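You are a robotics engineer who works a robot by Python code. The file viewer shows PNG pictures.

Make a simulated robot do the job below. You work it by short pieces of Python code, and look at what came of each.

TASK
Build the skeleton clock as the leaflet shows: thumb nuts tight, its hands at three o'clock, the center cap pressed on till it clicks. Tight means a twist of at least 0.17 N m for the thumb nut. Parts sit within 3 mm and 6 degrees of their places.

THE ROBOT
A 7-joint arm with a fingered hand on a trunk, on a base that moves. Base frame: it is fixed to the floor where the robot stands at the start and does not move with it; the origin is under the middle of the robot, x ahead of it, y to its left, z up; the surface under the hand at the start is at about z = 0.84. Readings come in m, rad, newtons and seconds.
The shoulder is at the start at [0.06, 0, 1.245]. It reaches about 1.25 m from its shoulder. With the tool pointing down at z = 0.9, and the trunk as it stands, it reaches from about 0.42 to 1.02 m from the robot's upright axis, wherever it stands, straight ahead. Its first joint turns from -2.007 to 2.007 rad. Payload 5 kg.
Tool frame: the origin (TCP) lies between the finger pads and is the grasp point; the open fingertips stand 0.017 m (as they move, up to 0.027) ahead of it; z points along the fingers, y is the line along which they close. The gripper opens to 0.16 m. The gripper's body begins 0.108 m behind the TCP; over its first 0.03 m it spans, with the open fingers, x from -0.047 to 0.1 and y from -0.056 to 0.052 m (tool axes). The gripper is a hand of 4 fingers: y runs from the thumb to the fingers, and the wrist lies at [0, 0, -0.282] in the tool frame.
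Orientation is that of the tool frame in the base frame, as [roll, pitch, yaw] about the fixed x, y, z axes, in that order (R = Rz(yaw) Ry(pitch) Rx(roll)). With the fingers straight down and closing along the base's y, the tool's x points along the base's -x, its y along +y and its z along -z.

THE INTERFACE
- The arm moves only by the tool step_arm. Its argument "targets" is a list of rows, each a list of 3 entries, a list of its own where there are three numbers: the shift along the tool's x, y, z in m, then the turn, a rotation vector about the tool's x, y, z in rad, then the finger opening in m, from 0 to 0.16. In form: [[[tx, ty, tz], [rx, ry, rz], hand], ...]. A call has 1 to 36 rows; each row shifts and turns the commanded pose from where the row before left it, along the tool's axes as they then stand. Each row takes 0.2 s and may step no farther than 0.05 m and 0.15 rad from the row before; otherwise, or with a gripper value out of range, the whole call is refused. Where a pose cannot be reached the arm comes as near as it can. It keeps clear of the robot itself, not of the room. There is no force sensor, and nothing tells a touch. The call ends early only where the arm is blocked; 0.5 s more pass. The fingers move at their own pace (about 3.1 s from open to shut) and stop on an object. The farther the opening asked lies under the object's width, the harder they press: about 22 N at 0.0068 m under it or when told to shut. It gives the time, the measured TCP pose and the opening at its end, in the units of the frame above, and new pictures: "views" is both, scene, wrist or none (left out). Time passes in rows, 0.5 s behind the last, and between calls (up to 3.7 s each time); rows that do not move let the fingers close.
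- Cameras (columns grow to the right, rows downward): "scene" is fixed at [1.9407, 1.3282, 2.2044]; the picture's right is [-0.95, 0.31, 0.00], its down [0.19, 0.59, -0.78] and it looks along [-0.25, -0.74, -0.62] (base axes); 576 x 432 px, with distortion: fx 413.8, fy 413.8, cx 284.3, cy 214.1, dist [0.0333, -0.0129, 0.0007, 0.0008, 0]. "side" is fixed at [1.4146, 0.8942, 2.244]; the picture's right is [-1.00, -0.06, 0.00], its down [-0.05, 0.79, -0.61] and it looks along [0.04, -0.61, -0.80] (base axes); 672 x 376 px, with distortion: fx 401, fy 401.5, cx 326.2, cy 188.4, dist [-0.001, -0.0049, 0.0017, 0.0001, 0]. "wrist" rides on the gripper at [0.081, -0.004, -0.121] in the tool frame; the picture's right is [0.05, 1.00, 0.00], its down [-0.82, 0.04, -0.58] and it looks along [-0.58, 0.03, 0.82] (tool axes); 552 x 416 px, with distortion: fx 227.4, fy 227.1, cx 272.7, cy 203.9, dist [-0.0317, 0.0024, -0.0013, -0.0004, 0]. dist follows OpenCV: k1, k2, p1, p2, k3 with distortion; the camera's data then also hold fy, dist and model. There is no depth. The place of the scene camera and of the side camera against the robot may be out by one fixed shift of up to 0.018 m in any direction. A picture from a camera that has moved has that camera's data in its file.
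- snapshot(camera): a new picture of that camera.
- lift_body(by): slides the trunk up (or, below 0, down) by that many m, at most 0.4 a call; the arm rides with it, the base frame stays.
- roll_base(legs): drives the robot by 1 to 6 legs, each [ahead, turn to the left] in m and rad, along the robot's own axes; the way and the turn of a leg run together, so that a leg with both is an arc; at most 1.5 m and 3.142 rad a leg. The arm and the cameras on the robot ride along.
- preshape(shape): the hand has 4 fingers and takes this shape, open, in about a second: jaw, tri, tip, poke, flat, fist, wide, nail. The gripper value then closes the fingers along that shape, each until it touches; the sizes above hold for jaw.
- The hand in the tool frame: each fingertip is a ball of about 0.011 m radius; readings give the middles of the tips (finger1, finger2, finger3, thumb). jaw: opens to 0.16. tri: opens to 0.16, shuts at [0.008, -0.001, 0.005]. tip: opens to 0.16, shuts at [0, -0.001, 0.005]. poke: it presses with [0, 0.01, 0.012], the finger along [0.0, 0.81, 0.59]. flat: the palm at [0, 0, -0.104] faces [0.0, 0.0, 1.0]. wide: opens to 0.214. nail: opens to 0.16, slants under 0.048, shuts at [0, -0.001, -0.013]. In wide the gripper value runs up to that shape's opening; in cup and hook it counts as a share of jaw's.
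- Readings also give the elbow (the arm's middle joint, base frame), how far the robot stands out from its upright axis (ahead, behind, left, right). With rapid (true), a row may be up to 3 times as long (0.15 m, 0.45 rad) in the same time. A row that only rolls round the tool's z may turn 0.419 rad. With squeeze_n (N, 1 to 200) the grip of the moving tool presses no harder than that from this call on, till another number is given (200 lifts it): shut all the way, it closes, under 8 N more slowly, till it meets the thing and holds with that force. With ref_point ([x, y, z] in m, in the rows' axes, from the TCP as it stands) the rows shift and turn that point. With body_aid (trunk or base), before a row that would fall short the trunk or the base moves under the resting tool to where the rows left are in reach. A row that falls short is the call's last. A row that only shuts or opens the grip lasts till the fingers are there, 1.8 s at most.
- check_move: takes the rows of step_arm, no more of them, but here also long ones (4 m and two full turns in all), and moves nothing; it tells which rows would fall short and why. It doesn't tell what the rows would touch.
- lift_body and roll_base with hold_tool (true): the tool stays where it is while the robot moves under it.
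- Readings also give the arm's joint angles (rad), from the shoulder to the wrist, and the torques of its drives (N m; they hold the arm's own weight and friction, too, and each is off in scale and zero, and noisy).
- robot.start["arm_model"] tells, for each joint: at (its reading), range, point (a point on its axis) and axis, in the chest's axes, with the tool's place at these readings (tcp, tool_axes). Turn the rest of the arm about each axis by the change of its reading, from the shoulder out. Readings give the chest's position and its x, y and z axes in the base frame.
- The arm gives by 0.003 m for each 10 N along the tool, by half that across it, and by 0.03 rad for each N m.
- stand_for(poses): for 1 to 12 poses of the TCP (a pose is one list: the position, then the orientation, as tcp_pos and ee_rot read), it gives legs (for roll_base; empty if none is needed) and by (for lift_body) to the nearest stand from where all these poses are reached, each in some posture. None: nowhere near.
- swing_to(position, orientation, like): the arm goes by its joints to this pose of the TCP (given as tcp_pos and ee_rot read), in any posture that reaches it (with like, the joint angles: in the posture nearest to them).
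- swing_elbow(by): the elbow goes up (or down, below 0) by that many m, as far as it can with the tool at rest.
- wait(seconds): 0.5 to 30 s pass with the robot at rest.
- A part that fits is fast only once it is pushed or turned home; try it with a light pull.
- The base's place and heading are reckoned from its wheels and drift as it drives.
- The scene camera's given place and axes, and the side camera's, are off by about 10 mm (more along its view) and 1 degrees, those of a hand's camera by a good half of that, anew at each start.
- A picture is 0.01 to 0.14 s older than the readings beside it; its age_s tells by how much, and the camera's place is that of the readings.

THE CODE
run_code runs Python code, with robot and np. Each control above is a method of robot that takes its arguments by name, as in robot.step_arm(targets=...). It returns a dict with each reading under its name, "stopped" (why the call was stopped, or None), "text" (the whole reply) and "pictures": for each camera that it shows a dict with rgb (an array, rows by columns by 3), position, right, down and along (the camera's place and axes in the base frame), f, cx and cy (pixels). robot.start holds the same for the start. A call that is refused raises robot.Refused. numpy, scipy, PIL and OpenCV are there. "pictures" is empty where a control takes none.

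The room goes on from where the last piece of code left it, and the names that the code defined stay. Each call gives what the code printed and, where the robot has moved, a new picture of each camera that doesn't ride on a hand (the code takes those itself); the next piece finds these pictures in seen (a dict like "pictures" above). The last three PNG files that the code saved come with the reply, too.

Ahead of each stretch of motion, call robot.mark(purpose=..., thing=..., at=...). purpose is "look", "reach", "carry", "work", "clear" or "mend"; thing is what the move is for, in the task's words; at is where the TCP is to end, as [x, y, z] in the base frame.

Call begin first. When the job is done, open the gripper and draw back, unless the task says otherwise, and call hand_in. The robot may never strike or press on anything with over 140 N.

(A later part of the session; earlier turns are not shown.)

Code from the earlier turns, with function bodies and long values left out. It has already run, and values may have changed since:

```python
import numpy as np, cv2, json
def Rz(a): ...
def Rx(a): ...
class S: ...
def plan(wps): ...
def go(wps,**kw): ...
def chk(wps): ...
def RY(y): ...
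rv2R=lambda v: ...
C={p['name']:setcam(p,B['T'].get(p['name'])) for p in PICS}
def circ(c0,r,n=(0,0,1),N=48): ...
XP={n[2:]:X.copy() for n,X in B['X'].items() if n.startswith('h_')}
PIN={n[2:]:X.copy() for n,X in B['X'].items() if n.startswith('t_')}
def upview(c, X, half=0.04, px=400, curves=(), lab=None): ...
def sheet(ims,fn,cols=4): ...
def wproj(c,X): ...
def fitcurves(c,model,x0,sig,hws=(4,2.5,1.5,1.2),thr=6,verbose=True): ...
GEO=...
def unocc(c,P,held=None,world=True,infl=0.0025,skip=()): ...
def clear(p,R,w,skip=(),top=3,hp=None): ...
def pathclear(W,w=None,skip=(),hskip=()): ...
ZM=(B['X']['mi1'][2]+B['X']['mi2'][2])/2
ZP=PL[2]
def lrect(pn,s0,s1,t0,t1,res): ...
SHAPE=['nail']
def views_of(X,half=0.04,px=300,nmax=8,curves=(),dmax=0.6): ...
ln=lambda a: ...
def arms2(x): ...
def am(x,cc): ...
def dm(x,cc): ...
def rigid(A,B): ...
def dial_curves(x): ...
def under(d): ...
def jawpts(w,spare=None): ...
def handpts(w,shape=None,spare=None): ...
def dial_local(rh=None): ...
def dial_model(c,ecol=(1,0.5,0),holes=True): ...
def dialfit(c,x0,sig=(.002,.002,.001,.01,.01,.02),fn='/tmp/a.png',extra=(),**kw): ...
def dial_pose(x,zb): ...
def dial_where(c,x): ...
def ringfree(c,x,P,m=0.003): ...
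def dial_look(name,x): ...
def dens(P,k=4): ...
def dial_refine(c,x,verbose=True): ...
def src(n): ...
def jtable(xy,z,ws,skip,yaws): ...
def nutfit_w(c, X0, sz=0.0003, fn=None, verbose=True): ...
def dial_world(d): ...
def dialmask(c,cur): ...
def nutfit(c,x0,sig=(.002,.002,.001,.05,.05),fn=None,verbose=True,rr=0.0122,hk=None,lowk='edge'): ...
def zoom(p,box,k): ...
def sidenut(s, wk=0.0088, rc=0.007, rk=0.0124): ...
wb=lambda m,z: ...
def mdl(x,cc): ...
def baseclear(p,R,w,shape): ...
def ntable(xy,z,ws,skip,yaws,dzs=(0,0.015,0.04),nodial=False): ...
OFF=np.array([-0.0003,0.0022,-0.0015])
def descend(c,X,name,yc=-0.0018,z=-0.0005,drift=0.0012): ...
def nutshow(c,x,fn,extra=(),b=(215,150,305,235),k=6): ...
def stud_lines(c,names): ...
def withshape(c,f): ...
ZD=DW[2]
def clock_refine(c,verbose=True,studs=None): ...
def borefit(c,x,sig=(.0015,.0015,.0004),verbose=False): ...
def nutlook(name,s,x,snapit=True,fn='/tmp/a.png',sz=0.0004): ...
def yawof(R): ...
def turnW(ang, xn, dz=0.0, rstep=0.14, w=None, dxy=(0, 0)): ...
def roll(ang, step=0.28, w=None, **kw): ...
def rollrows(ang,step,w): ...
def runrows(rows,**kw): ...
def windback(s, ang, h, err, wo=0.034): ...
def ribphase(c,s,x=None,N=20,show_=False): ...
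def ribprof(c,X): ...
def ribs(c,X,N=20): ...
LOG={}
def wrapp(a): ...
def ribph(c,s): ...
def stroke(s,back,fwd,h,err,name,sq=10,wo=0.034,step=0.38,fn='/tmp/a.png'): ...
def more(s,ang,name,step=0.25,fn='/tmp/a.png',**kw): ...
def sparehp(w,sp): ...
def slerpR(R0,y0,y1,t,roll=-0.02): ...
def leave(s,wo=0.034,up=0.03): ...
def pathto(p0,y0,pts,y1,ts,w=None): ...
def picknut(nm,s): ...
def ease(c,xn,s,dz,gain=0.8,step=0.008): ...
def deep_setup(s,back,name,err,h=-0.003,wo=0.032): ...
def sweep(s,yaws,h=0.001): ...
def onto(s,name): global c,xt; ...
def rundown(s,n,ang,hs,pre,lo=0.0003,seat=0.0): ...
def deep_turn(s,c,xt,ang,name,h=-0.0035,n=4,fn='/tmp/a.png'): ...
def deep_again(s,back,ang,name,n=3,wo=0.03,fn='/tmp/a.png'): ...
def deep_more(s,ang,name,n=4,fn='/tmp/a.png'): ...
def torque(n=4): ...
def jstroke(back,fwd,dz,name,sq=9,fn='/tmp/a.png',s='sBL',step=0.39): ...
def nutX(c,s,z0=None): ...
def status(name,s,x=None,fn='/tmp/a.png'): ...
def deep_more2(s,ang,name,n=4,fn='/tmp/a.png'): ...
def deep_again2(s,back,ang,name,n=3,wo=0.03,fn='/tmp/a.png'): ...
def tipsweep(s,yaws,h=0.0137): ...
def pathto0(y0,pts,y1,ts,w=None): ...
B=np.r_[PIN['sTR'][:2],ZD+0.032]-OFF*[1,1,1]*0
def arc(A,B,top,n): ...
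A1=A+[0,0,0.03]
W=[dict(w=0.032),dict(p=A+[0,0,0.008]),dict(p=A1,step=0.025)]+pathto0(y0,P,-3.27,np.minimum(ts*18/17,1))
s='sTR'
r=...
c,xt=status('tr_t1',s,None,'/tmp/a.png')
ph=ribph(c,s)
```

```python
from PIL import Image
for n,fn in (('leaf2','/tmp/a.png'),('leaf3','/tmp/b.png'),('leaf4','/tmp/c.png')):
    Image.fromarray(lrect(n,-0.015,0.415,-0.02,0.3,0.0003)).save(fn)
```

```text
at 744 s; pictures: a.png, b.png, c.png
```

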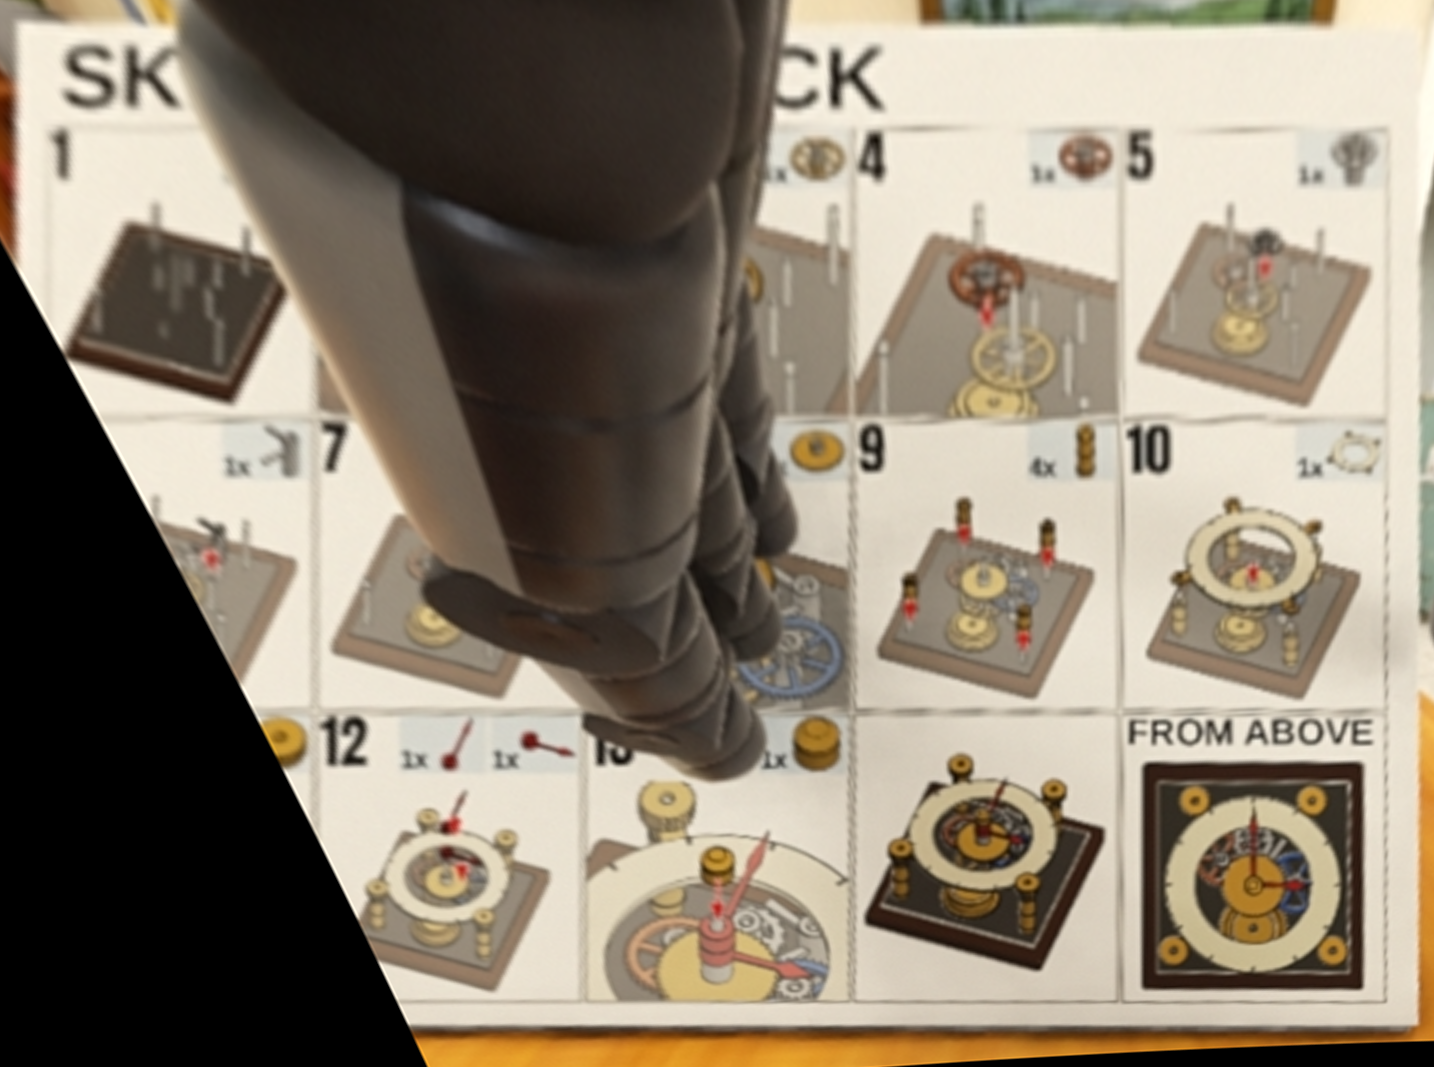

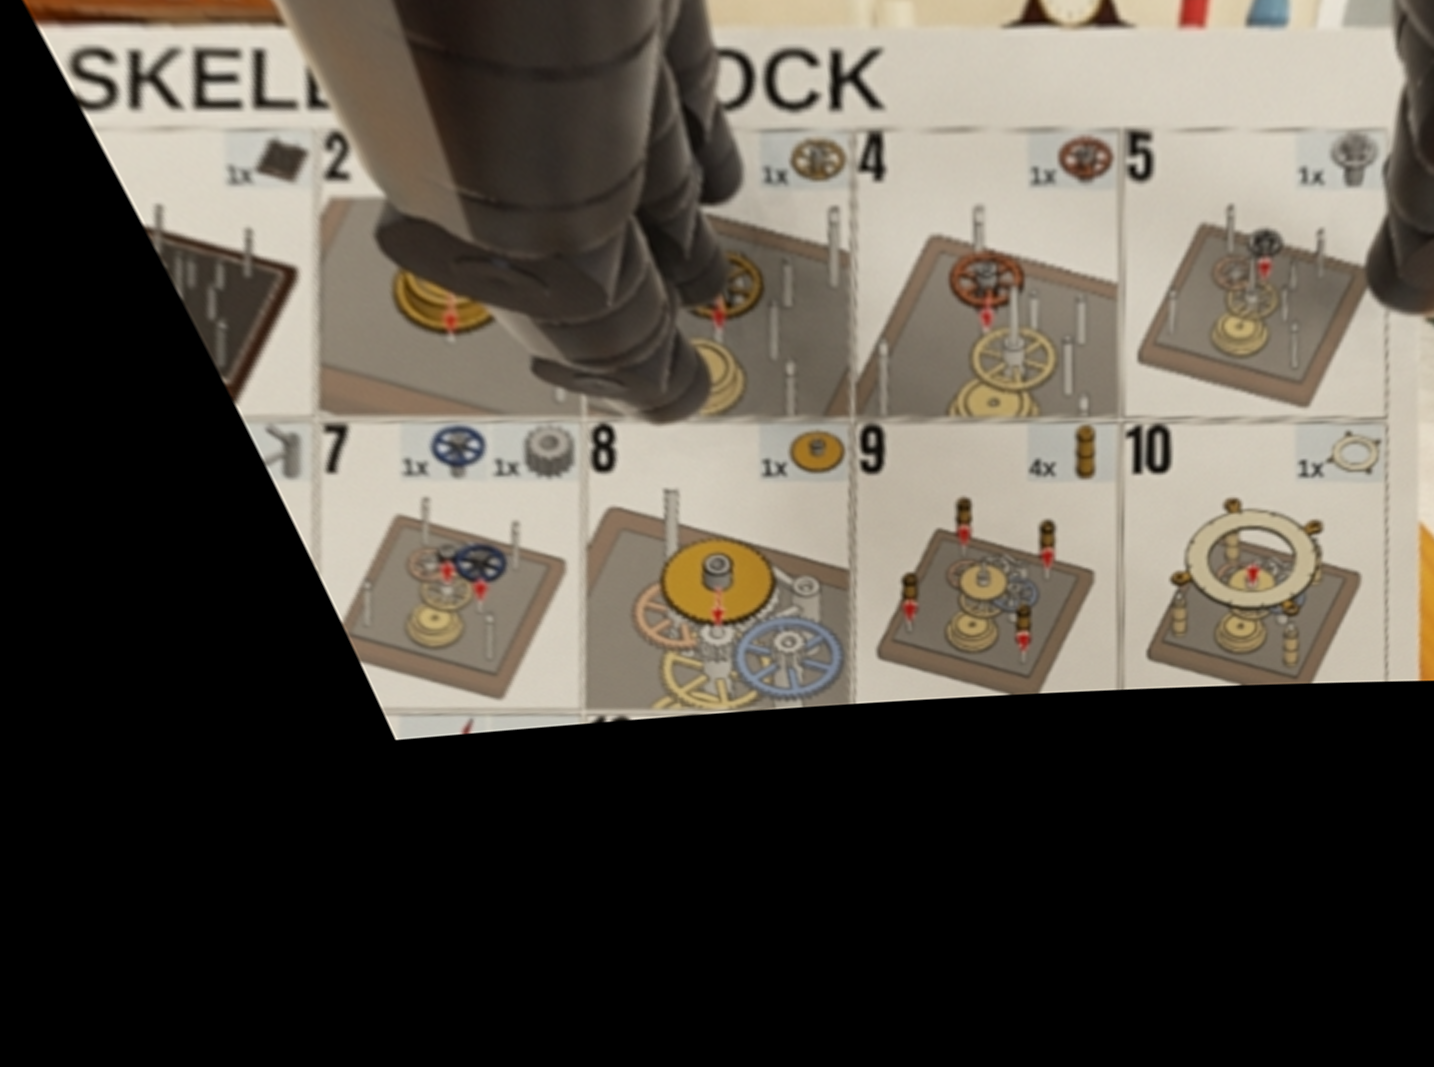

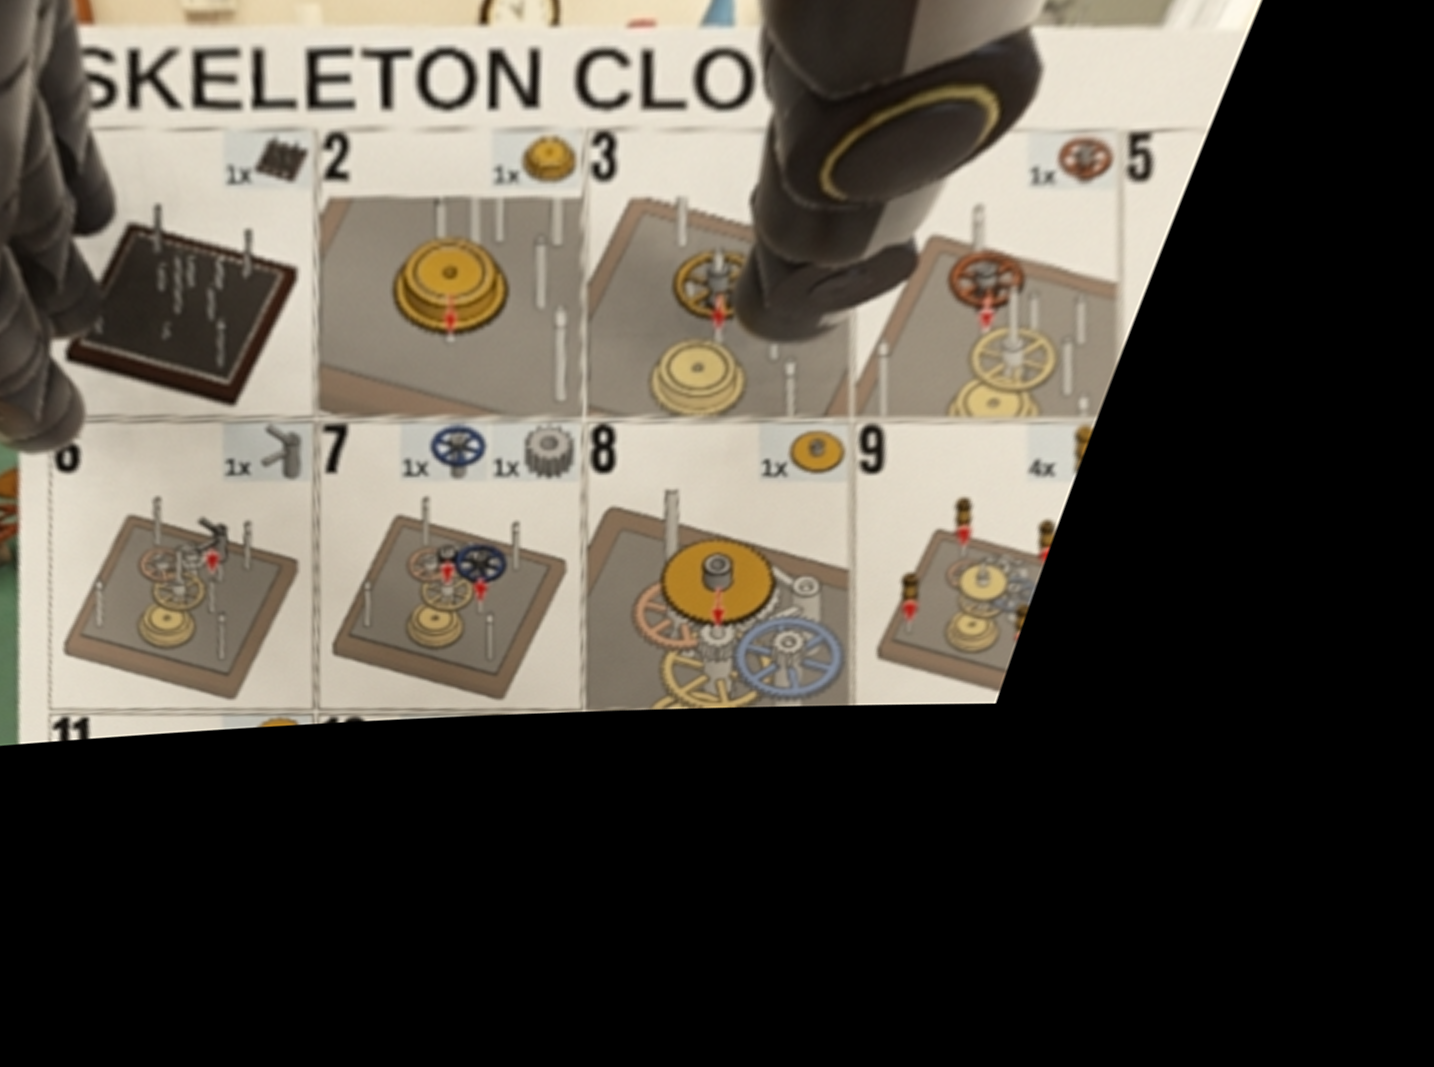

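```python
print(XP['hhand'],XP['mhand'],XP['cap'], GEO.get('hhand'),GEO.get('mhand'),GEO.get('cap'))
def best_views(X,n=6):
    out=[]
    for k,c in C.items():
        if 'T' not in c: continue
        d=np.array(X)-c['position']
        if d@np.array(c['along'])<0.05: continue
        uv=wproj(c,np.array(X))[0]
        if 15<uv[0]<537 and 15<uv[1]<400: out.append((round(np.linalg.norm(d),3),k,np.round(uv)))
    return sorted(out,key=lambda t:t[0])[:n]
for nm,fn in (('hhand','/tmp/a.png'),('mhand','/tmp/b.png'),('cap','/tmp/c.png')):
    bv=best_views(XP[nm],12); print(nm,bv)
    sheet([upview(C[k],np.array(XP[nm])-[0,0,0.004],0.05 if nm!='cap' else 0.02,330,lab=k) for d,k,uv in bv],fn,4)
```

```text
[0.5393 0.2667 0.8587] [0.841  0.1116 0.8585] [0.8868 0.1231 0.8567] [(0.008, 0, 0.009)] [(0.008, 0, 0.009)] [(0.007, 0, 0.01)]
hhand [(np.float64(0.17), 'n2_down', array([ 82., 172.])), (np.float64(0.172), 'n2_grip', array([ 79., 174.])), (np.float64(0.178), 'n1_down', array([176., 239.])), (np.float64(0.179), 'n1_grip', array([174., 238.])), (np.float64(0.183), 'n2_pre', array([105., 158.])), (np.float64(0.187), 'n2_lift', array([104., 153.])), (np.float64(0.189), 'n1_pre', array([182., 224.])), (np.float64(0.194), 'n1_lift', array([185., 218.])), (np.float64(0.206), 'p2_down', array([128., 192.])), (np.float64(0.206), 'pil2_grip', array([126., 193.])), (np.float64(0.213), 'p1_down', array([266., 243.])), (np.float64(0.214), 'esc_grip', array([153., 203.]))]
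mhand [(np.float64(0.156), 'hw_down', array([373., 188.])), (np.float64(0.158), 'hw_grip', array([368., 187.])), (np.float64(0.181), 'hw_pre', array([360., 168.])), (np.float64(0.189), 'n3_down', array([193., 220.])), (np.float64(0.19), 'n3_grip', array([196., 218.])), (np.float64(0.192), 'n3_grip2', array([251., 270.])), (np.float64(0.193), 'n3_down2', array([254., 271.])), (np.float64(0.202), 'n3_pre', array([202., 206.])), (np.float64(0.203), 'n3_pre2', array([257., 255.])), (np.float64(0.206), 'n3_r5', array([220., 244.])), (np.float64(0.207), 'n3_lift2', array([254., 247.])), (np.float64(0.208), 'n3_r4', array([207., 244.]))]
cap [(np.float64(0.189), 'hw_down', array([427., 207.])), (np.float64(0.19), 'hw_grip', array([422., 206.])), (np.float64(0.21), 'hw_pre', array([408., 186.])), (np.float64(0.223), 'n3_down', array([200., 258.])), (np.float64(0.224), 'n3_grip', array([202., 256.])), (np.float64(0.227), 'n3_down2', array([224., 296.])), (np.float64(0.227), 'n3_grip2', array([221., 294.])), (np.float64(0.234), 'n3_pre', array([206., 244.])), (np.float64(0.236), 'n3_r5', array([180., 259.])), (np.float64(0.236), 'n3_pre2', array([228., 279.])), (np.float64(0.24), 'n3_r4', array([168., 259.])), (np.float64(0.24), 'n3_lift2', array([227., 272.]))]
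at 744 s; pictures: a.png, b.png, c.png
```

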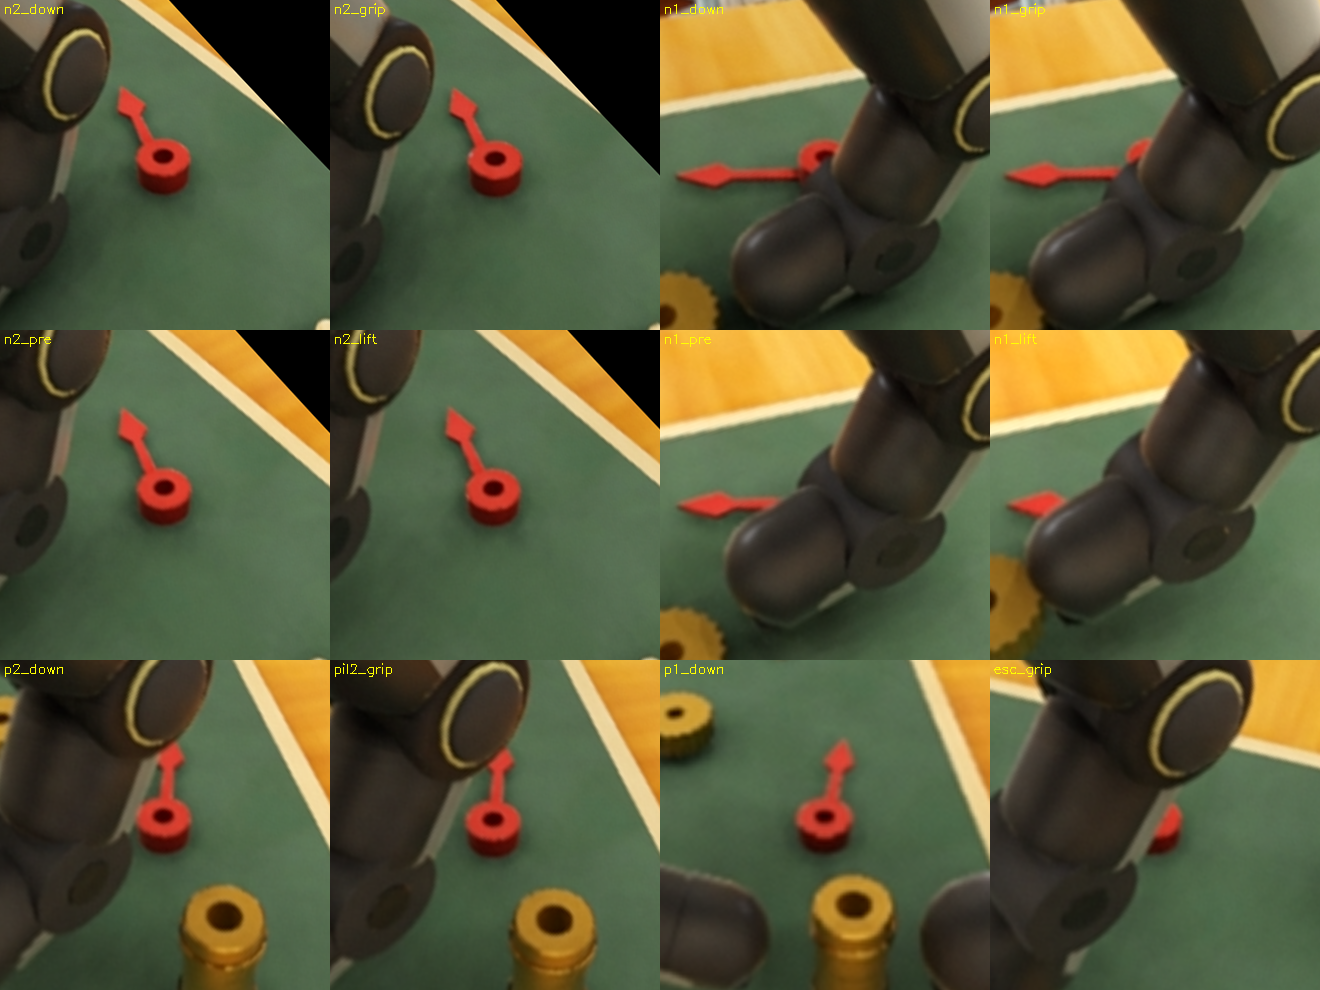

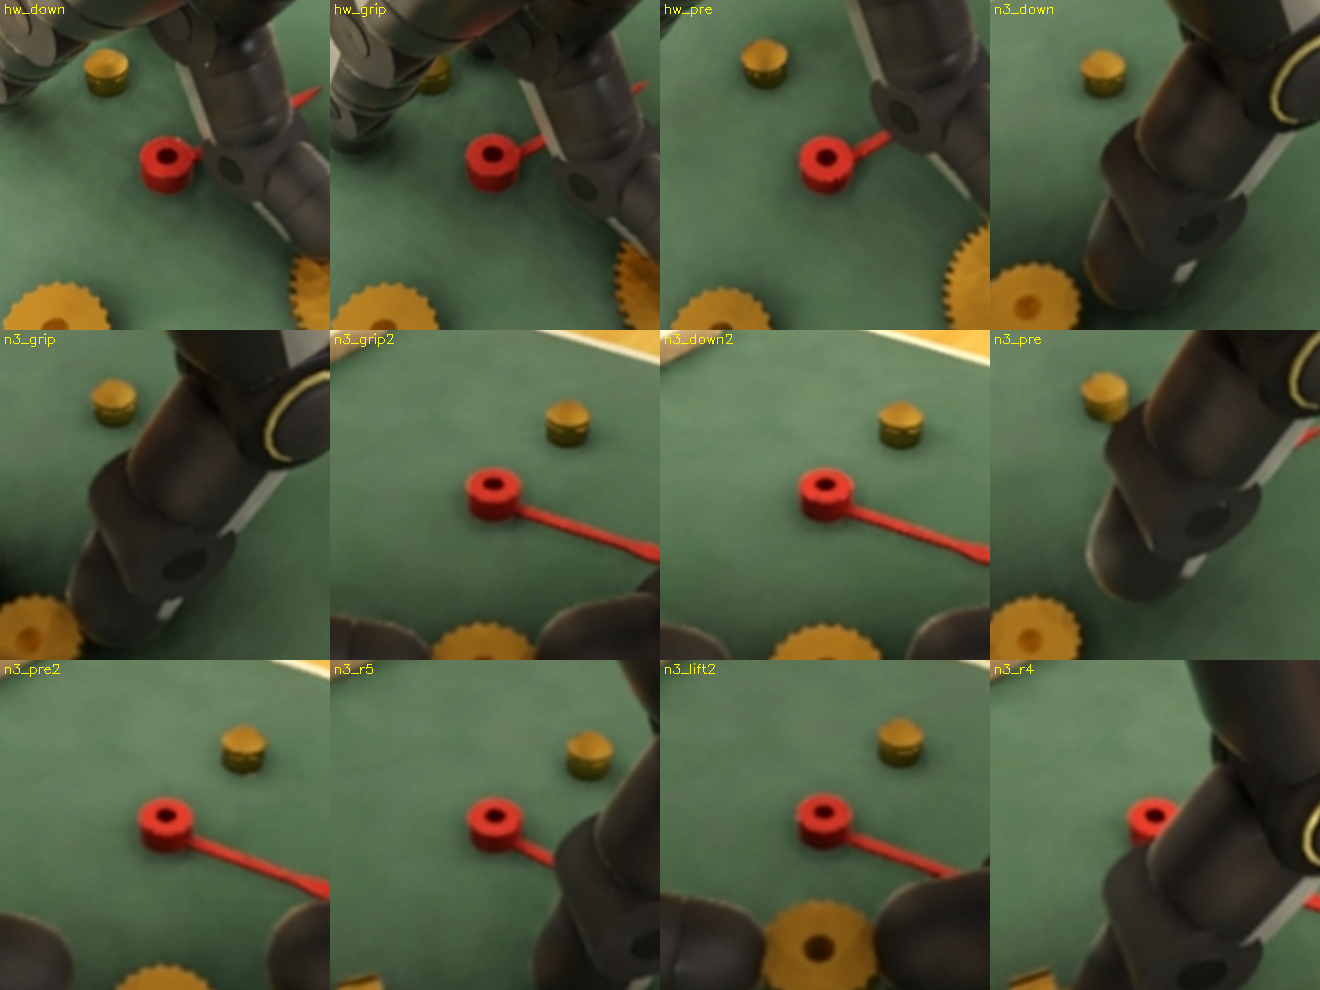

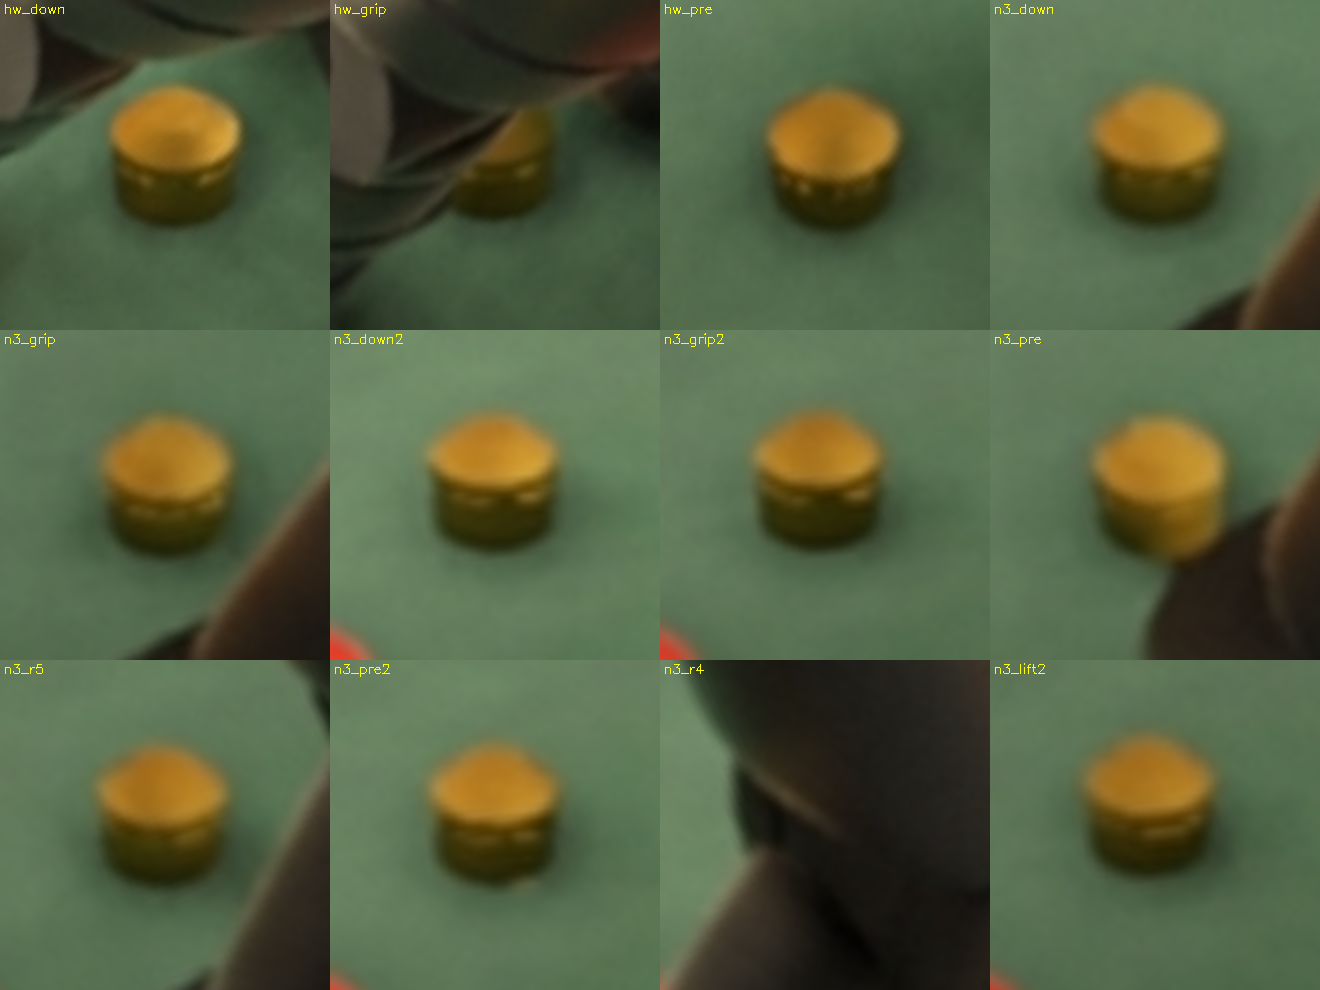

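```python
def topview(c,X,z,half=0.05,px=500,yaw=0.0,curves=()):
    g=((np.arange(px)+.5)/px*2-1)*half; gx,gy=np.meshgrid(g,g); u=np.array([np.cos(yaw),np.sin(yaw),0]); v=np.array([np.sin(yaw),-np.cos(yaw),0])
    P=np.r_[X[:2],z]+gx[...,None]*v-gy[...,None]*u
    uv=wproj(c,P.reshape(-1,3)).reshape(px,px,2).astype(np.float32); im=cv2.remap(c['rgb'],uv[...,0].copy(),uv[...,1].copy(),cv2.INTER_CUBIC)
    for cu in curves:
        Y=np.array(cu,float).reshape(-1,3); o=c['position']; Y=o+(Y-o)*((z-o[2])/(Y[:,2]-o[2]))[:,None]-np.r_[X[:2],z]
        q=np.c_[Y@v,-(Y@u)]/half*px/2+px/2-.5; cv2.polylines(im,[np.round(q*16).astype(np.int32)],False,(0,255,255),1,cv2.LINE_AA,4)
    cv2.putText(im,c['name'],(3,13),cv2.FONT_HERSHEY_SIMPLEX,0.45,(255,255,0),1); return im
Xh=np.array(XP['hhand']); Xm=np.array(XP['mhand'])
uh=np.array([np.cos(-1.6),np.sin(-1.6),0]); um=np.array([np.cos(-1.17),np.sin(-1.17),0])
ims=[topview(C[k],Xh+uh*0.02,ZM+0.002,0.035,420,-1.6,[[np.r_[Xh[:2],ZM+0.002],np.r_[Xh[:2],ZM+0.002]+uh*0.05]]) for k in ('n2_pre','p1_down','n1_down')]
v,_=views_of(Xm+um*0.06-[0,0,0.008],nmax=6); print(v)
ims+=[topview(C[k],Xm+um*0.03,ZM+0.002,0.05,420,-1.17,[[np.r_[Xm[:2],ZM+0.002],np.r_[Xm[:2],ZM+0.002]+um*0.075]]) for k in v[:6]]
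sheet(ims,'/tmp/a.png',3)
```

```text
['n3_down2', 'n3_r4', 'n3_r2', 'cop_down3', 'n3_t13', 'cop_grip']
at 744 s; pictures: a.png
```

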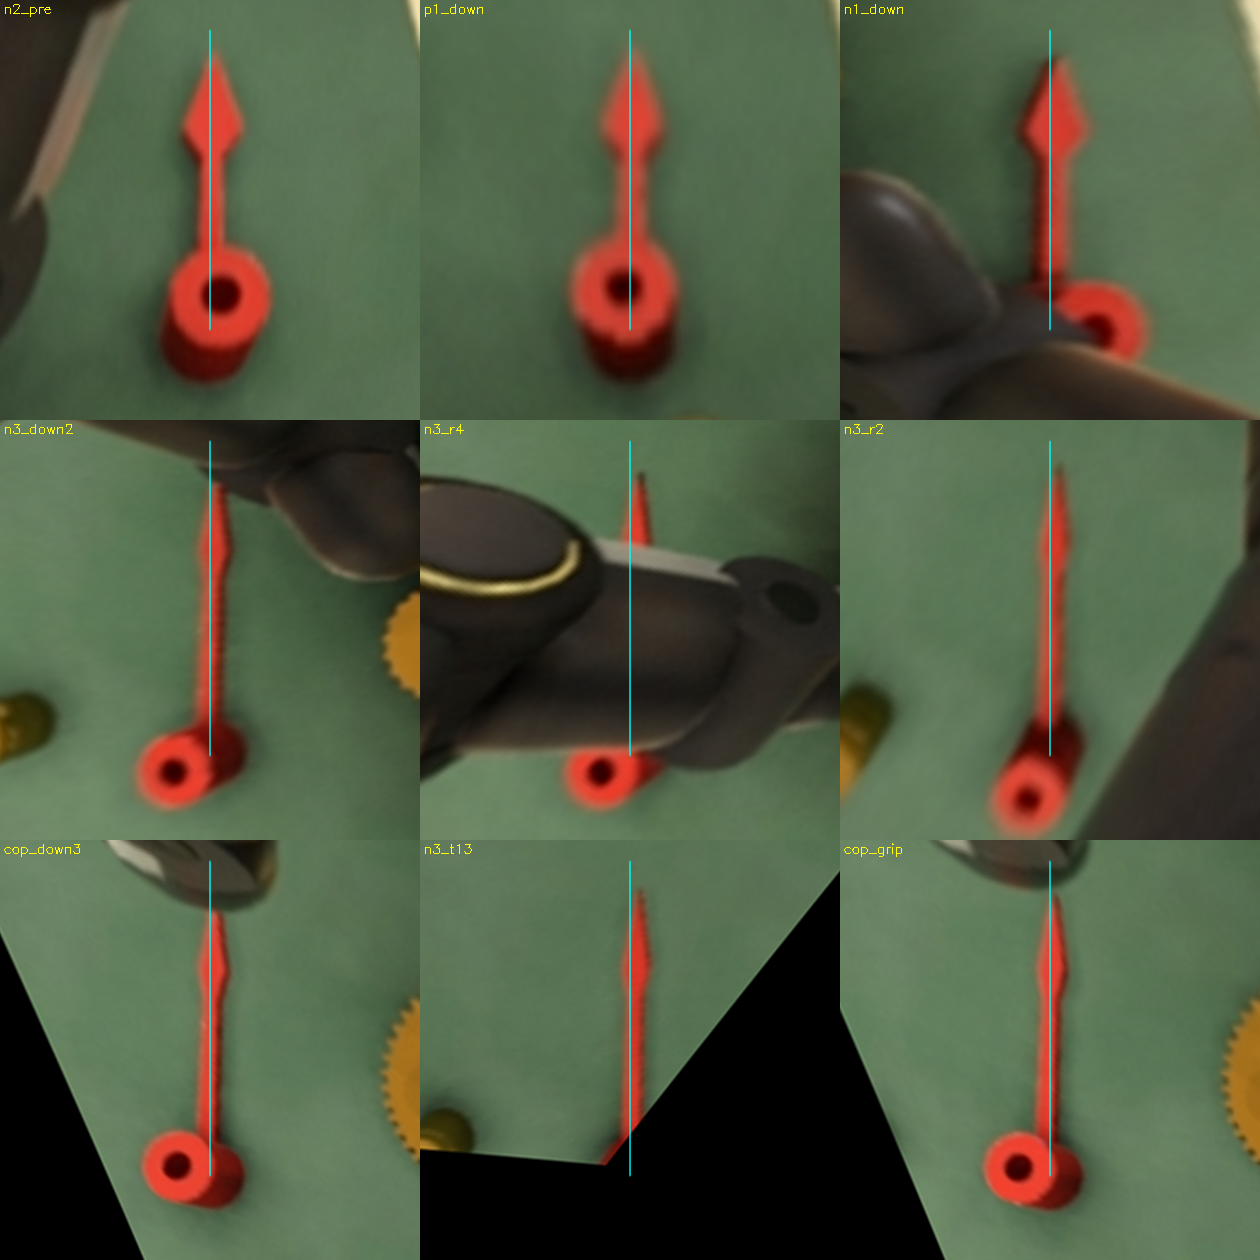

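```python
def seg(a,b,n,m=0.12): t=np.linspace(m,1-m,n)[:,None]; return np.array(a)*(1-t)+np.array(b)*t
HG={'hhand':dict(H=0.0095,r=0.008,rb=0.0032,t=0.003,ws=0.002,x1=0.028,x2=0.0335,wd=0.005,L=0.0465),
    'mhand':dict(H=0.0095,r=0.008,rb=0.0032,t=0.003,ws=0.0018,x1=0.042,x2=0.049,wd=0.0032,L=0.069)}
def handlocal(g):
    # origin at hub's top centre, x along the pointer, z up
    z=-g['H']+g['t']; cur=[circ([0,0,0],g['rb'],N=24),circ([0,0,0],g['r'],N=48)]
    for k in (1,-1):
        cur+=[seg([0.016,k*g['ws'],z],[g['x1'],k*g['ws'],z],10),seg([g['x1'],k*g['ws'],z],[g['x2'],k*g['wd'],z],4,0.25),seg([g['x2'],k*g['wd'],z],[g['L'],0.0,z],10,0.15)]
    return cur
def handworld(x,g):
    R=Rz(x[3])@rv2R(np.array([x[4],x[5],0.]))
    return [x[:3]+P@R.T for P in handlocal(g)]
def handmodel(x,g,c,occ=True):
    cur=handworld(x,g); out=[]
    for i,P in enumerate(cur):
        m=unocc(c,P,held=[],world=False) if occ else None
        out.append((P,(1,0,0) if False else 'edge',m))
    return out
```

```text
at 744 s; pictures: none, as the robot has not moved
```

```python
RED=np.array([1,-1.0,-0.1])
def handmodel(x,g,c,extra=None):
    cur=handworld(x,g); out=[]
    for i,P in enumerate(cur):
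        m=unocc(c,P,held=[],world=False,infl=0.002)
        if extra is not None: m&=extra(c,P,i)
        col=(-1,-0.2,-0.1) if i==0 else (1,-0.15,0) if i==1 else tuple(-RED) if i in(2,3,4) else tuple(RED)
        if i==1:
            # not where the pointer lies behind the rim
            uv=wproj(c,P); st=wproj(c,seg(x[:3]+[0,0,-g['H']+g['t']],cur[4][-1],40,0)); m&=np.linalg.norm(uv[:,None]-st[None],axis=2).min(1)>4.5
        if i in(2,5):
            # not where the hub hides the stem
            o=c['position']; Y=o+(P-o)*((x[2]-o[2])/(P[:,2]-o[2]))[:,None]; m&=np.linalg.norm((Y-x[:3])[:,:2],axis=1)>g['r']+0.0015
        out.append((P,col,m))
    return out
sh=SHAPE[0]; SHAPE[0]='nail'
cs=[C[k] for k in ('n2_pre','n2_down','p1_down','p2_down','n1_down','n2_lift')]
def mk(nm,keys):
    def m(y,c):
        g=dict(HG[nm]); g.update(dict(zip(keys,y[4:]))); g['H']=y[2]-ZM
        return handmodel(np.r_[y[:4],0,0],g,c)
    return m
keys=['r','rb','t','ws','x1','x2','wd','L']
yh=fitcurves(cs,mk('hhand',keys),np.r_[Xh,-1.61,[HG['hhand'][k] for k in keys]],[.001,.001,.001,.03]+[.0005,.0004,.001,.0005,.002,.002,.001,.002],hws=(2.5,1.5,1.2))
cs2=[C[k] for k in ('n3_down2','n3_r4','hw_down','hw_pre','n3_r2','cop_grip','n3_pre2')]
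ym=fitcurves(cs2,mk('mhand',keys),np.r_[Xm,-1.205,[HG['mhand'][k] for k in keys]],[.001,.001,.001,.03]+[.0005,.0004,.001,.0005,.002,.002,.001,.002],hws=(2.5,1.5,1.2))
SHAPE[0]=sh
print((yh[2]-ZM)*1e3,(ym[2]-ZM)*1e3)
ims=[upview(c,yh[:3]+uh*0.018-[0,0,.005],0.032,330,[m[0] for m in mk('hhand',keys)(yh,c)]) for c in cs[:4]]+[upview(c,ym[:3]+um*0.03-[0,0,.005],0.045,330,[m[0] for m in mk('mhand',keys)(ym,c)]) for c in (cs2[0],cs2[2],cs2[4],cs2[5])]
sheet(ims,'/tmp/a.png',4)
```

```text
fit [ 0.5397  0.2668  0.8582 -1.6205  0.008   0.003   0.0022  0.0018  0.0281  0.0332  0.0052  0.0469] sd [0.     0.0001 0.0001 0.0014 0.     0.     0.0001 0.     0.0003 0.0002 0.0001 0.0003] n [25, 40, 10, 4, 10, 10, 4, 10, 25, 41, 10, 4, 10, 10, 4, 10, 25, 31, 10, 4, 10, 10, 4, 10, 25, 20, 0, 0, 0, 9, 3, 0, 6, 15, 10, 4, 10, 10, 4, 10, 25, 40, 10, 4, 10, 10, 4, 10] med px 0.18
fit [ 0.841   0.1112  0.8585 -1.2009  0.0081  0.0029  0.0027  0.0022  0.0429  0.0496  0.0031  0.0802] sd [0.0001 0.     0.0001 0.0022 0.     0.     0.0001 0.0001 0.0018 0.0013 0.0002 0.0047] n [25, 40, 10, 4, 4, 10, 4, 4, 25, 30, 0, 0, 4, 0, 0, 4, 25, 37, 0, 0, 3, 0, 0, 3, 25, 38, 3, 0, 0, 3, 0, 0, 25, 40, 10, 4, 6, 10, 4, 7, 25, 35, 10, 4, 6, 10, 4, 5, 25, 38, 10, 4, 0, 10, 2, 0] med px 0.2
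8.99216059516661 9.348201092693188
at 744 s; pictures: a.png
```

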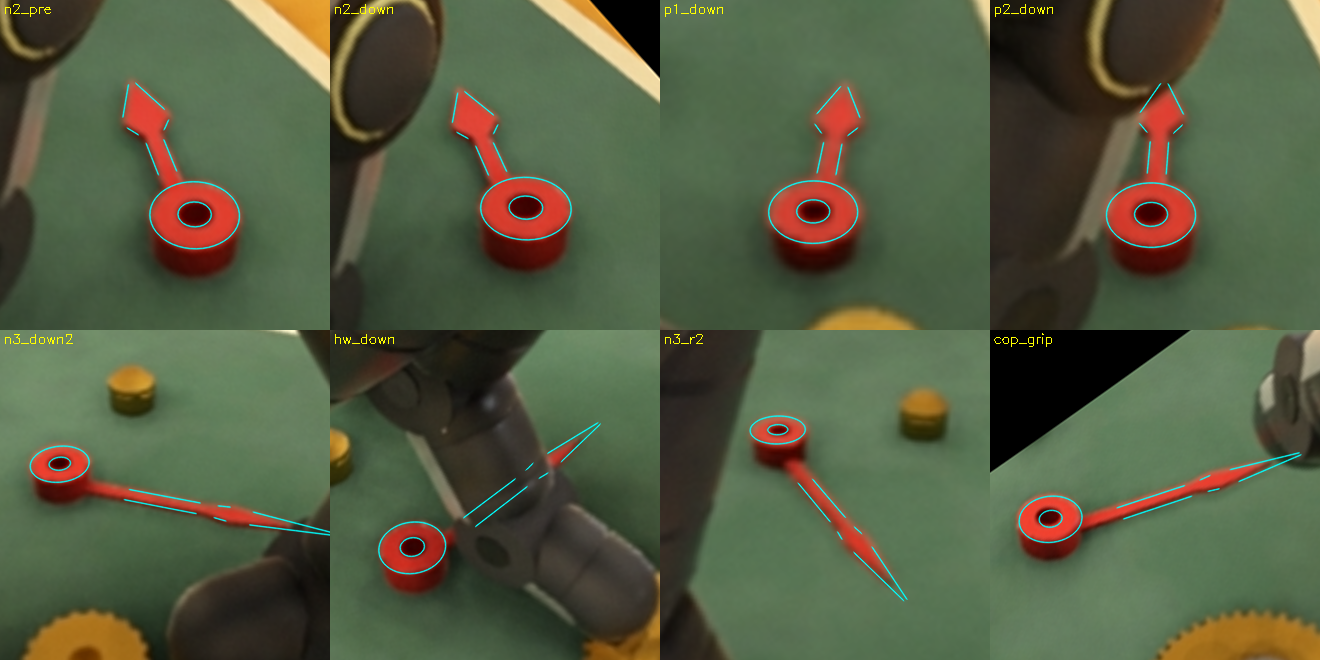

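```python
HG['hhand'].update(H=0.009,r=0.008,rb=0.003,t=0.0023,ws=0.0018,x1=0.0281,x2=0.0332,wd=0.0052,L=0.0469)
HG['mhand'].update(H=0.009,r=0.008,rb=0.003,t=0.0023,ws=0.0018,x1=0.0429,x2=0.0496,wd=0.003,L=0.072)
XP['hhand']=np.r_[yh[:2],ZM+0.009]; XP['mhand']=np.r_[ym[:2],ZM+0.009]
for k in ('n2_pre','n2_down','n2_grip','can_pre','can_down2','can_grip','can_lift'): print(k,np.round((C[k]['T'][0][2]-ZM)*1e3,1),C[k]['width'],np.round(C[k]['T'][1][:,2],3))
print(GEO.get('cannon'))
SHAPE[0]='nail'
print('pick'); ntable(XP['hhand'][:2],ZM,(0.016,0.028),['hhand','hptr'],[-2.0,-1.8,-1.62,-1.4,-1.2])
print('place'); ntable(PIN['ctr'][:2],ZP+0.060,(0.016,0.03),['pin_ctr','hourw'],np.arange(-1.6,-1.0,0.1),nodial=False)
print('minute pick'); ntable(XP['mhand'][:2],ZM,(0.016,0.028),['mhand','mptr'],[-1.6,-1.4,-1.2,-1.0,-0.8,1.7,1.94,-4.34])
print('minute place'); ntable(PIN['ctr'][:2],ZP+0.069,(0.016,0.03),['pin_ctr','hourw'],np.r_[np.arange(-0.3,0.8,0.1),np.arange(-3.3,-2.4,0.1)],nodial=False)
SHAPE[0]='tip'
```

```text
n2_pre 19.5 0.0348 [ 0.015  0.01  -1.   ]
n2_down 0.5 0.0351 [ 0.017  0.009 -1.   ]
n2_grip 1.9 0.0202 [ 0.025  0.018 -1.   ]
can_pre 50.2 0.0293 [ 0.001 -0.002 -1.   ]
can_down2 -0.4 0.0293 [ 0.001 -0.001 -1.   ]
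can_grip -0.4 0.0124 [-0.008  0.019 -1.   ]
can_lift 46.7 0.0117 [-0.01   0.019 -1.   ]
[(0.0098, 0, 0.0095)]
pick
-2.0:-3(_esc) -1.8:-8(_esc) -1.6:10(_esc) -1.4:1(_esc) -1.2:-12(_esc)
place
-1.6:-16(_sTR) -1.5:-13(_sTR) -1.4:-5(_sTR) -1.3:0(_sTL) -1.2:-8(_sTL) -1.1:-13(_sTL) -1.0:-15(_sTL)
minute pick
-1.6:-1(cap) -1.4:-4(cap) -1.2:-4(cap) -1.0:-0(cap) -0.8:6(cap) 1.7:-5(cap) 1.9:-5(cap) -4.3:-5(cap)
minute place
-0.3:-10(_sTL) -0.2:-4(_sTL) -0.1:4(_sTL) 0.0:11(dial) 0.1:11(dial) 0.2:11(dial) 0.3:7(_sBL) 0.4:-1(_sBL) 0.5:-9(_sBL) 0.6:-12(_sBL) 0.7:-12(_sBL) -3.3:-12(_sBR) -3.2:-12(_sBR) -3.1:-6(_sBR) -3.0:2(_sBR) -2.9:10(_sBR) -2.8:11(dial) -2.7:11(dial) -2.6:10(_sTR) -2.5:2(_sTR)
at 744 s; pictures: none, as the robot has not moved
```

```python
print(C['n2_grip'].keys())
for k in ('can_down2','can_grip','can_lift','can_hover','can_seat','n2_down','n2_grip','n2_lift','n2_h','n2_low','n2_on','n1_h','n1_on'):
    print(k,C[k].get('tips'),C[k]['width'])
SHAPE[0]='nail'
for yw in (-2.05,-1.95,-1.85,-1.38,-1.32,-1.26,-0.8,-0.71,-0.62):
    print(yw,[clear(np.r_[PIN['ctr'][:2],ZP+0.060],RY(yw)@Rx(-0.02),0,skip=['pin_ctr','hourw','dial'],top=1,hp=handpts(0.016,spare=sp))[0] for sp in (0.094,0.105,0.115,0.124)])
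SHAPE[0]='tip'
```

```text
dict_keys(['position', 'right', 'down', 'along', 'f', 'cx', 'cy', 'fy', 'dist', 'model', 'age_s', 'rgb', 'name', 'tp', 'tR', 'tips', 'width', 'q', 'cp', 'cR', 'i', 'shp', 'T0', 'T', 'fl'])
can_down2 [[ 0.0303  0.1236 -0.0154]
 [-0.0002  0.0249 -0.0115]
 [-0.0303  0.1235 -0.0145]
 [ 0.     -0.0269 -0.0144]] 0.0293
can_grip [[ 0.0304  0.1087 -0.002 ]
 [ 0.      0.0144 -0.012 ]
 [-0.0299  0.1081 -0.0022]
 [ 0.0002 -0.022  -0.0143]] 0.0124
can_lift [[ 0.0297  0.0999  0.0013]
 [ 0.      0.0144 -0.012 ]
 [-0.0295  0.0995  0.002 ]
 [ 0.0002 -0.022  -0.0143]] 0.0117
can_hover [[ 0.0297  0.0999  0.0013]
 [ 0.      0.0144 -0.012 ]
 [-0.0295  0.0995  0.002 ]
 [ 0.     -0.0212 -0.0149]] 0.0117
can_seat [[ 0.0297  0.0999  0.0013]
 [ 0.      0.0144 -0.012 ]
 [-0.0295  0.0995  0.002 ]
 [ 0.     -0.0212 -0.0149]] 0.0115
n2_down [[ 0.0297  0.124  -0.0149]
 [-0.0008  0.0276 -0.0118]
 [-0.0304  0.1237 -0.0145]
 [ 0.0003 -0.03   -0.0135]] 0.0351
n2_grip [[ 0.03    0.1111 -0.0046]
 [-0.0004  0.0188 -0.0124]
 [-0.0301  0.1127 -0.0057]
 [ 0.0002 -0.0255 -0.0147]] 0.0202
n2_lift [[ 0.0309  0.1013  0.0007]
 [-0.0004  0.0188 -0.0124]
 [-0.0302  0.1062 -0.0007]
 [ 0.0002 -0.0255 -0.0147]] 0.0203
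n2_h [[ 0.0309  0.1013  0.0007]
 [-0.0004  0.0188 -0.0124]
 [-0.0302  0.1062 -0.0007]
 [-0.0005 -0.0237 -0.0144]] 0.0203
n2_low [[ 0.0309  0.1013  0.0007]
 [-0.0004  0.0188 -0.0124]
 [-0.0302  0.1062 -0.0007]
 [-0.0005 -0.0237 -0.0144]] 0.0203
n2_on [[ 0.0309  0.1013  0.0007]
 [-0.0004  0.0188 -0.0124]
 [-0.0302  0.1062 -0.0007]
 [-0.0005 -0.0237 -0.0144]] 0.0198
n1_h [[ 0.0303  0.1004  0.0023]
 [-0.0004  0.0196 -0.0118]
 [-0.0303  0.1011  0.002 ]
 [ 0.0002 -0.0238 -0.0142]] 0.0201
n1_on [[ 0.0303  0.1004  0.0023]
 [-0.0004  0.0196 -0.0118]
 [-0.0303  0.1011  0.002 ]
 [ 0.0002 -0.0238 -0.0142]] 0.0204
-2.05 [(-5.0, 'snut_sTR', 'f10'), (-0.6, 'snut_sTR', 'f10'), (6.6, 'snut_sTR', 'f10'), (14.0, 'snut_sTR', 'f10')]
-1.95 [(3.5, 'snut_sTR', 'f10'), (6.4, 'snut_sTR', 'f10'), (12.0, 'snut_sTR', 'f10'), (14.9, 'cannon', 'tnail')]
-1.85 [(-0.8, 'snut_sTR', 'f30'), (2.7, 'snut_sTR', 'f30'), (9.1, 'snut_sTR', 'f30'), (14.9, 'cannon', 'tnail')]
-1.38 [(-3.6, 'snut_sTR', 'f30'), (4.6, 'snut_sTR', 'f30'), (12.8, 'snut_sTR', 'f30'), (14.9, 'cannon', 'tnail')]
-1.32 [(1.3, 'snut_sTR', 'f30'), (8.9, 'snut_sTR', 'f30'), (14.9, 'cannon', 'tnail'), (14.9, 'cannon', 'tnail')]
-1.26 [(-3.1, 'snut_sTL', 'f10'), (5.0, 'snut_sTL', 'f10'), (13.2, 'snut_sTL', 'f10'), (14.9, 'cannon', 'tnail')]
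-0.8 [(-2.1, 'snut_sTL', 'f10'), (1.6, 'snut_sTL', 'f10'), (8.2, 'snut_sTL', 'f10'), (14.9, 'cannon', 'tnail')]
-0.71 [(5.7, 'snut_sTL', 'f10'), (8.3, 'snut_sTL', 'f10'), (13.6, 'snut_sTL', 'f10'), (14.9, 'cannon', 'tnail')]
-0.62 [(-2.0, 'snut_sTL', 'f30'), (1.7, 'snut_sTL', 'f30'), (8.3, 'snut_sTL', 'f30'), (14.9, 'cannon', 'tnail')]
at 744 s; pictures: none, as the robot has not moved
```

```python
A=S.p.copy(); y0=yawof(S.R); y0=y0-2*np.pi if y0>0 else y0
A1=np.r_[A[:2]+[-0.004,0.01],0.99]
W1=[dict(w=0.032),dict(p=A+[0,0,0.008]),dict(p=A+[0,0,0.03],step=0.025),dict(p=A1)]
print(y0); pathclear(W1,skip=['snut_sTR','pin_sTR','pil_sTR'])
B=np.r_[XP['hhand'][:2],ZM+0.022]-OFF
def bez(P0,P1,P2,P3,ts): return [(1-t)**3*P0+3*t*(1-t)**2*P1+3*t*t*(1-t)*P2+t**3*P3 for t in ts]
def smooth(n): t=np.linspace(0,1,n+1)[1:]; return 0.5*t+0.5*(3*t*t-2*t**3)
def route(P0,P1,P2,P3,y0,y1,n,w=None,tilt=(0,-0.02),frac=0.9):
    u=smooth(n); P=bez(np.array(P0),np.array(P1),np.array(P2),np.array(P3),u); t=np.minimum(np.linspace(0,1,n+1)[1:]/frac,1); W=[]
    for p,tt in zip(P,t):
        d=dict(p=p,R=RY(y0+(y1-y0)*tt)@Rx(tilt[0]+(tilt[1]-tilt[0])*tt),rstep=0.149,step=0.0495)
        if w is not None: d['w']=w
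        W.append(d)
    return W
W2=route(A1,A1+[-0.06,0.2,0.03],B+[0.02,-0.03,0.16],B,y0,-1.62,19,w=0.027)
sv=(S.p.copy(),S.R.copy(),S.w); S.p=A1; S.w=0.16; SHAPE[0]='nail'
print(pathclear(W2,w=0.16)); print(len(plan(W2)[0]))
S.p,S.R,S.w=sv; SHAPE[0]='tip'; chk(W1+W2)
```

```text
-3.6899999999999995
[ 0.916 -0.212  0.938] (3.8, 'dial', 'f20') 
[ 0.916 -0.212  0.946] (6.2, 'dial', 'fnail') 
[ 0.916 -0.212  0.968] (17.0, 'dial', 'fnail') 
[ 0.912 -0.202  0.99 ] (36.2, 'dial', 'fnail') 
[ 0.906 -0.184  0.993] (47.1, 'snut_sBR', 'f30') 
[ 0.897 -0.161  0.996] (50.7, 'snut_sBR', 'f30') 
[ 0.884 -0.134  0.999] (45.5, 'pin_ctr', 'f30') 
[ 0.867 -0.103  1.003] (35.7, 'pin_ctr', 'f30') 
[ 0.846 -0.069  1.006] (35.1, 'pin_ctr', 'f30') 
[ 0.82  -0.033  1.008] (43.7, 'pin_ctr', 'f30') 
[0.791 0.004 1.008] (59.2, 'snut_sTL', 'f10') 
[0.76  0.041 1.008] (65.3, 'snut_sBL', 'f30') 
[0.728 0.077 1.005] (83.0, 'snut_sBL', 'f30') 
[0.695 0.112 1.   ] (113.8, 'snut_sBL', 'f30') 
[0.663 0.144 0.992] (119.8, 'peg_copper', 'f30') 
[0.634 0.173 0.982] (120.4, 'peg_copper', 'f30') 
[0.608 0.198 0.969] (105.3, 'sticks', 'f10') 
[0.586 0.218 0.954] (96.4, 'sticks', 'f10') 
[0.569 0.235 0.938] (75.9, 'peg_esc', 'f10') 
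[0.556 0.247 0.92 ] (49.6, 'peg_esc', 'f10') 
[0.548 0.256 0.903] (31.1, 'peg_esc', 'f10') 
[0.543 0.261 0.887] (17.8, 'peg_esc', 'f10') 
[0.54  0.265 0.873] (10.2, 'peg_esc', 'f10') 
10.2
19
every row is in reach
fingertips at the last pose, as now bent (base frame): [[0.635, 0.29, 0.87], [0.558, 0.264, 0.868], [0.635, 0.23, 0.871], [0.517, 0.266, 0.869]]
at 744 s; pictures: scene, side
```

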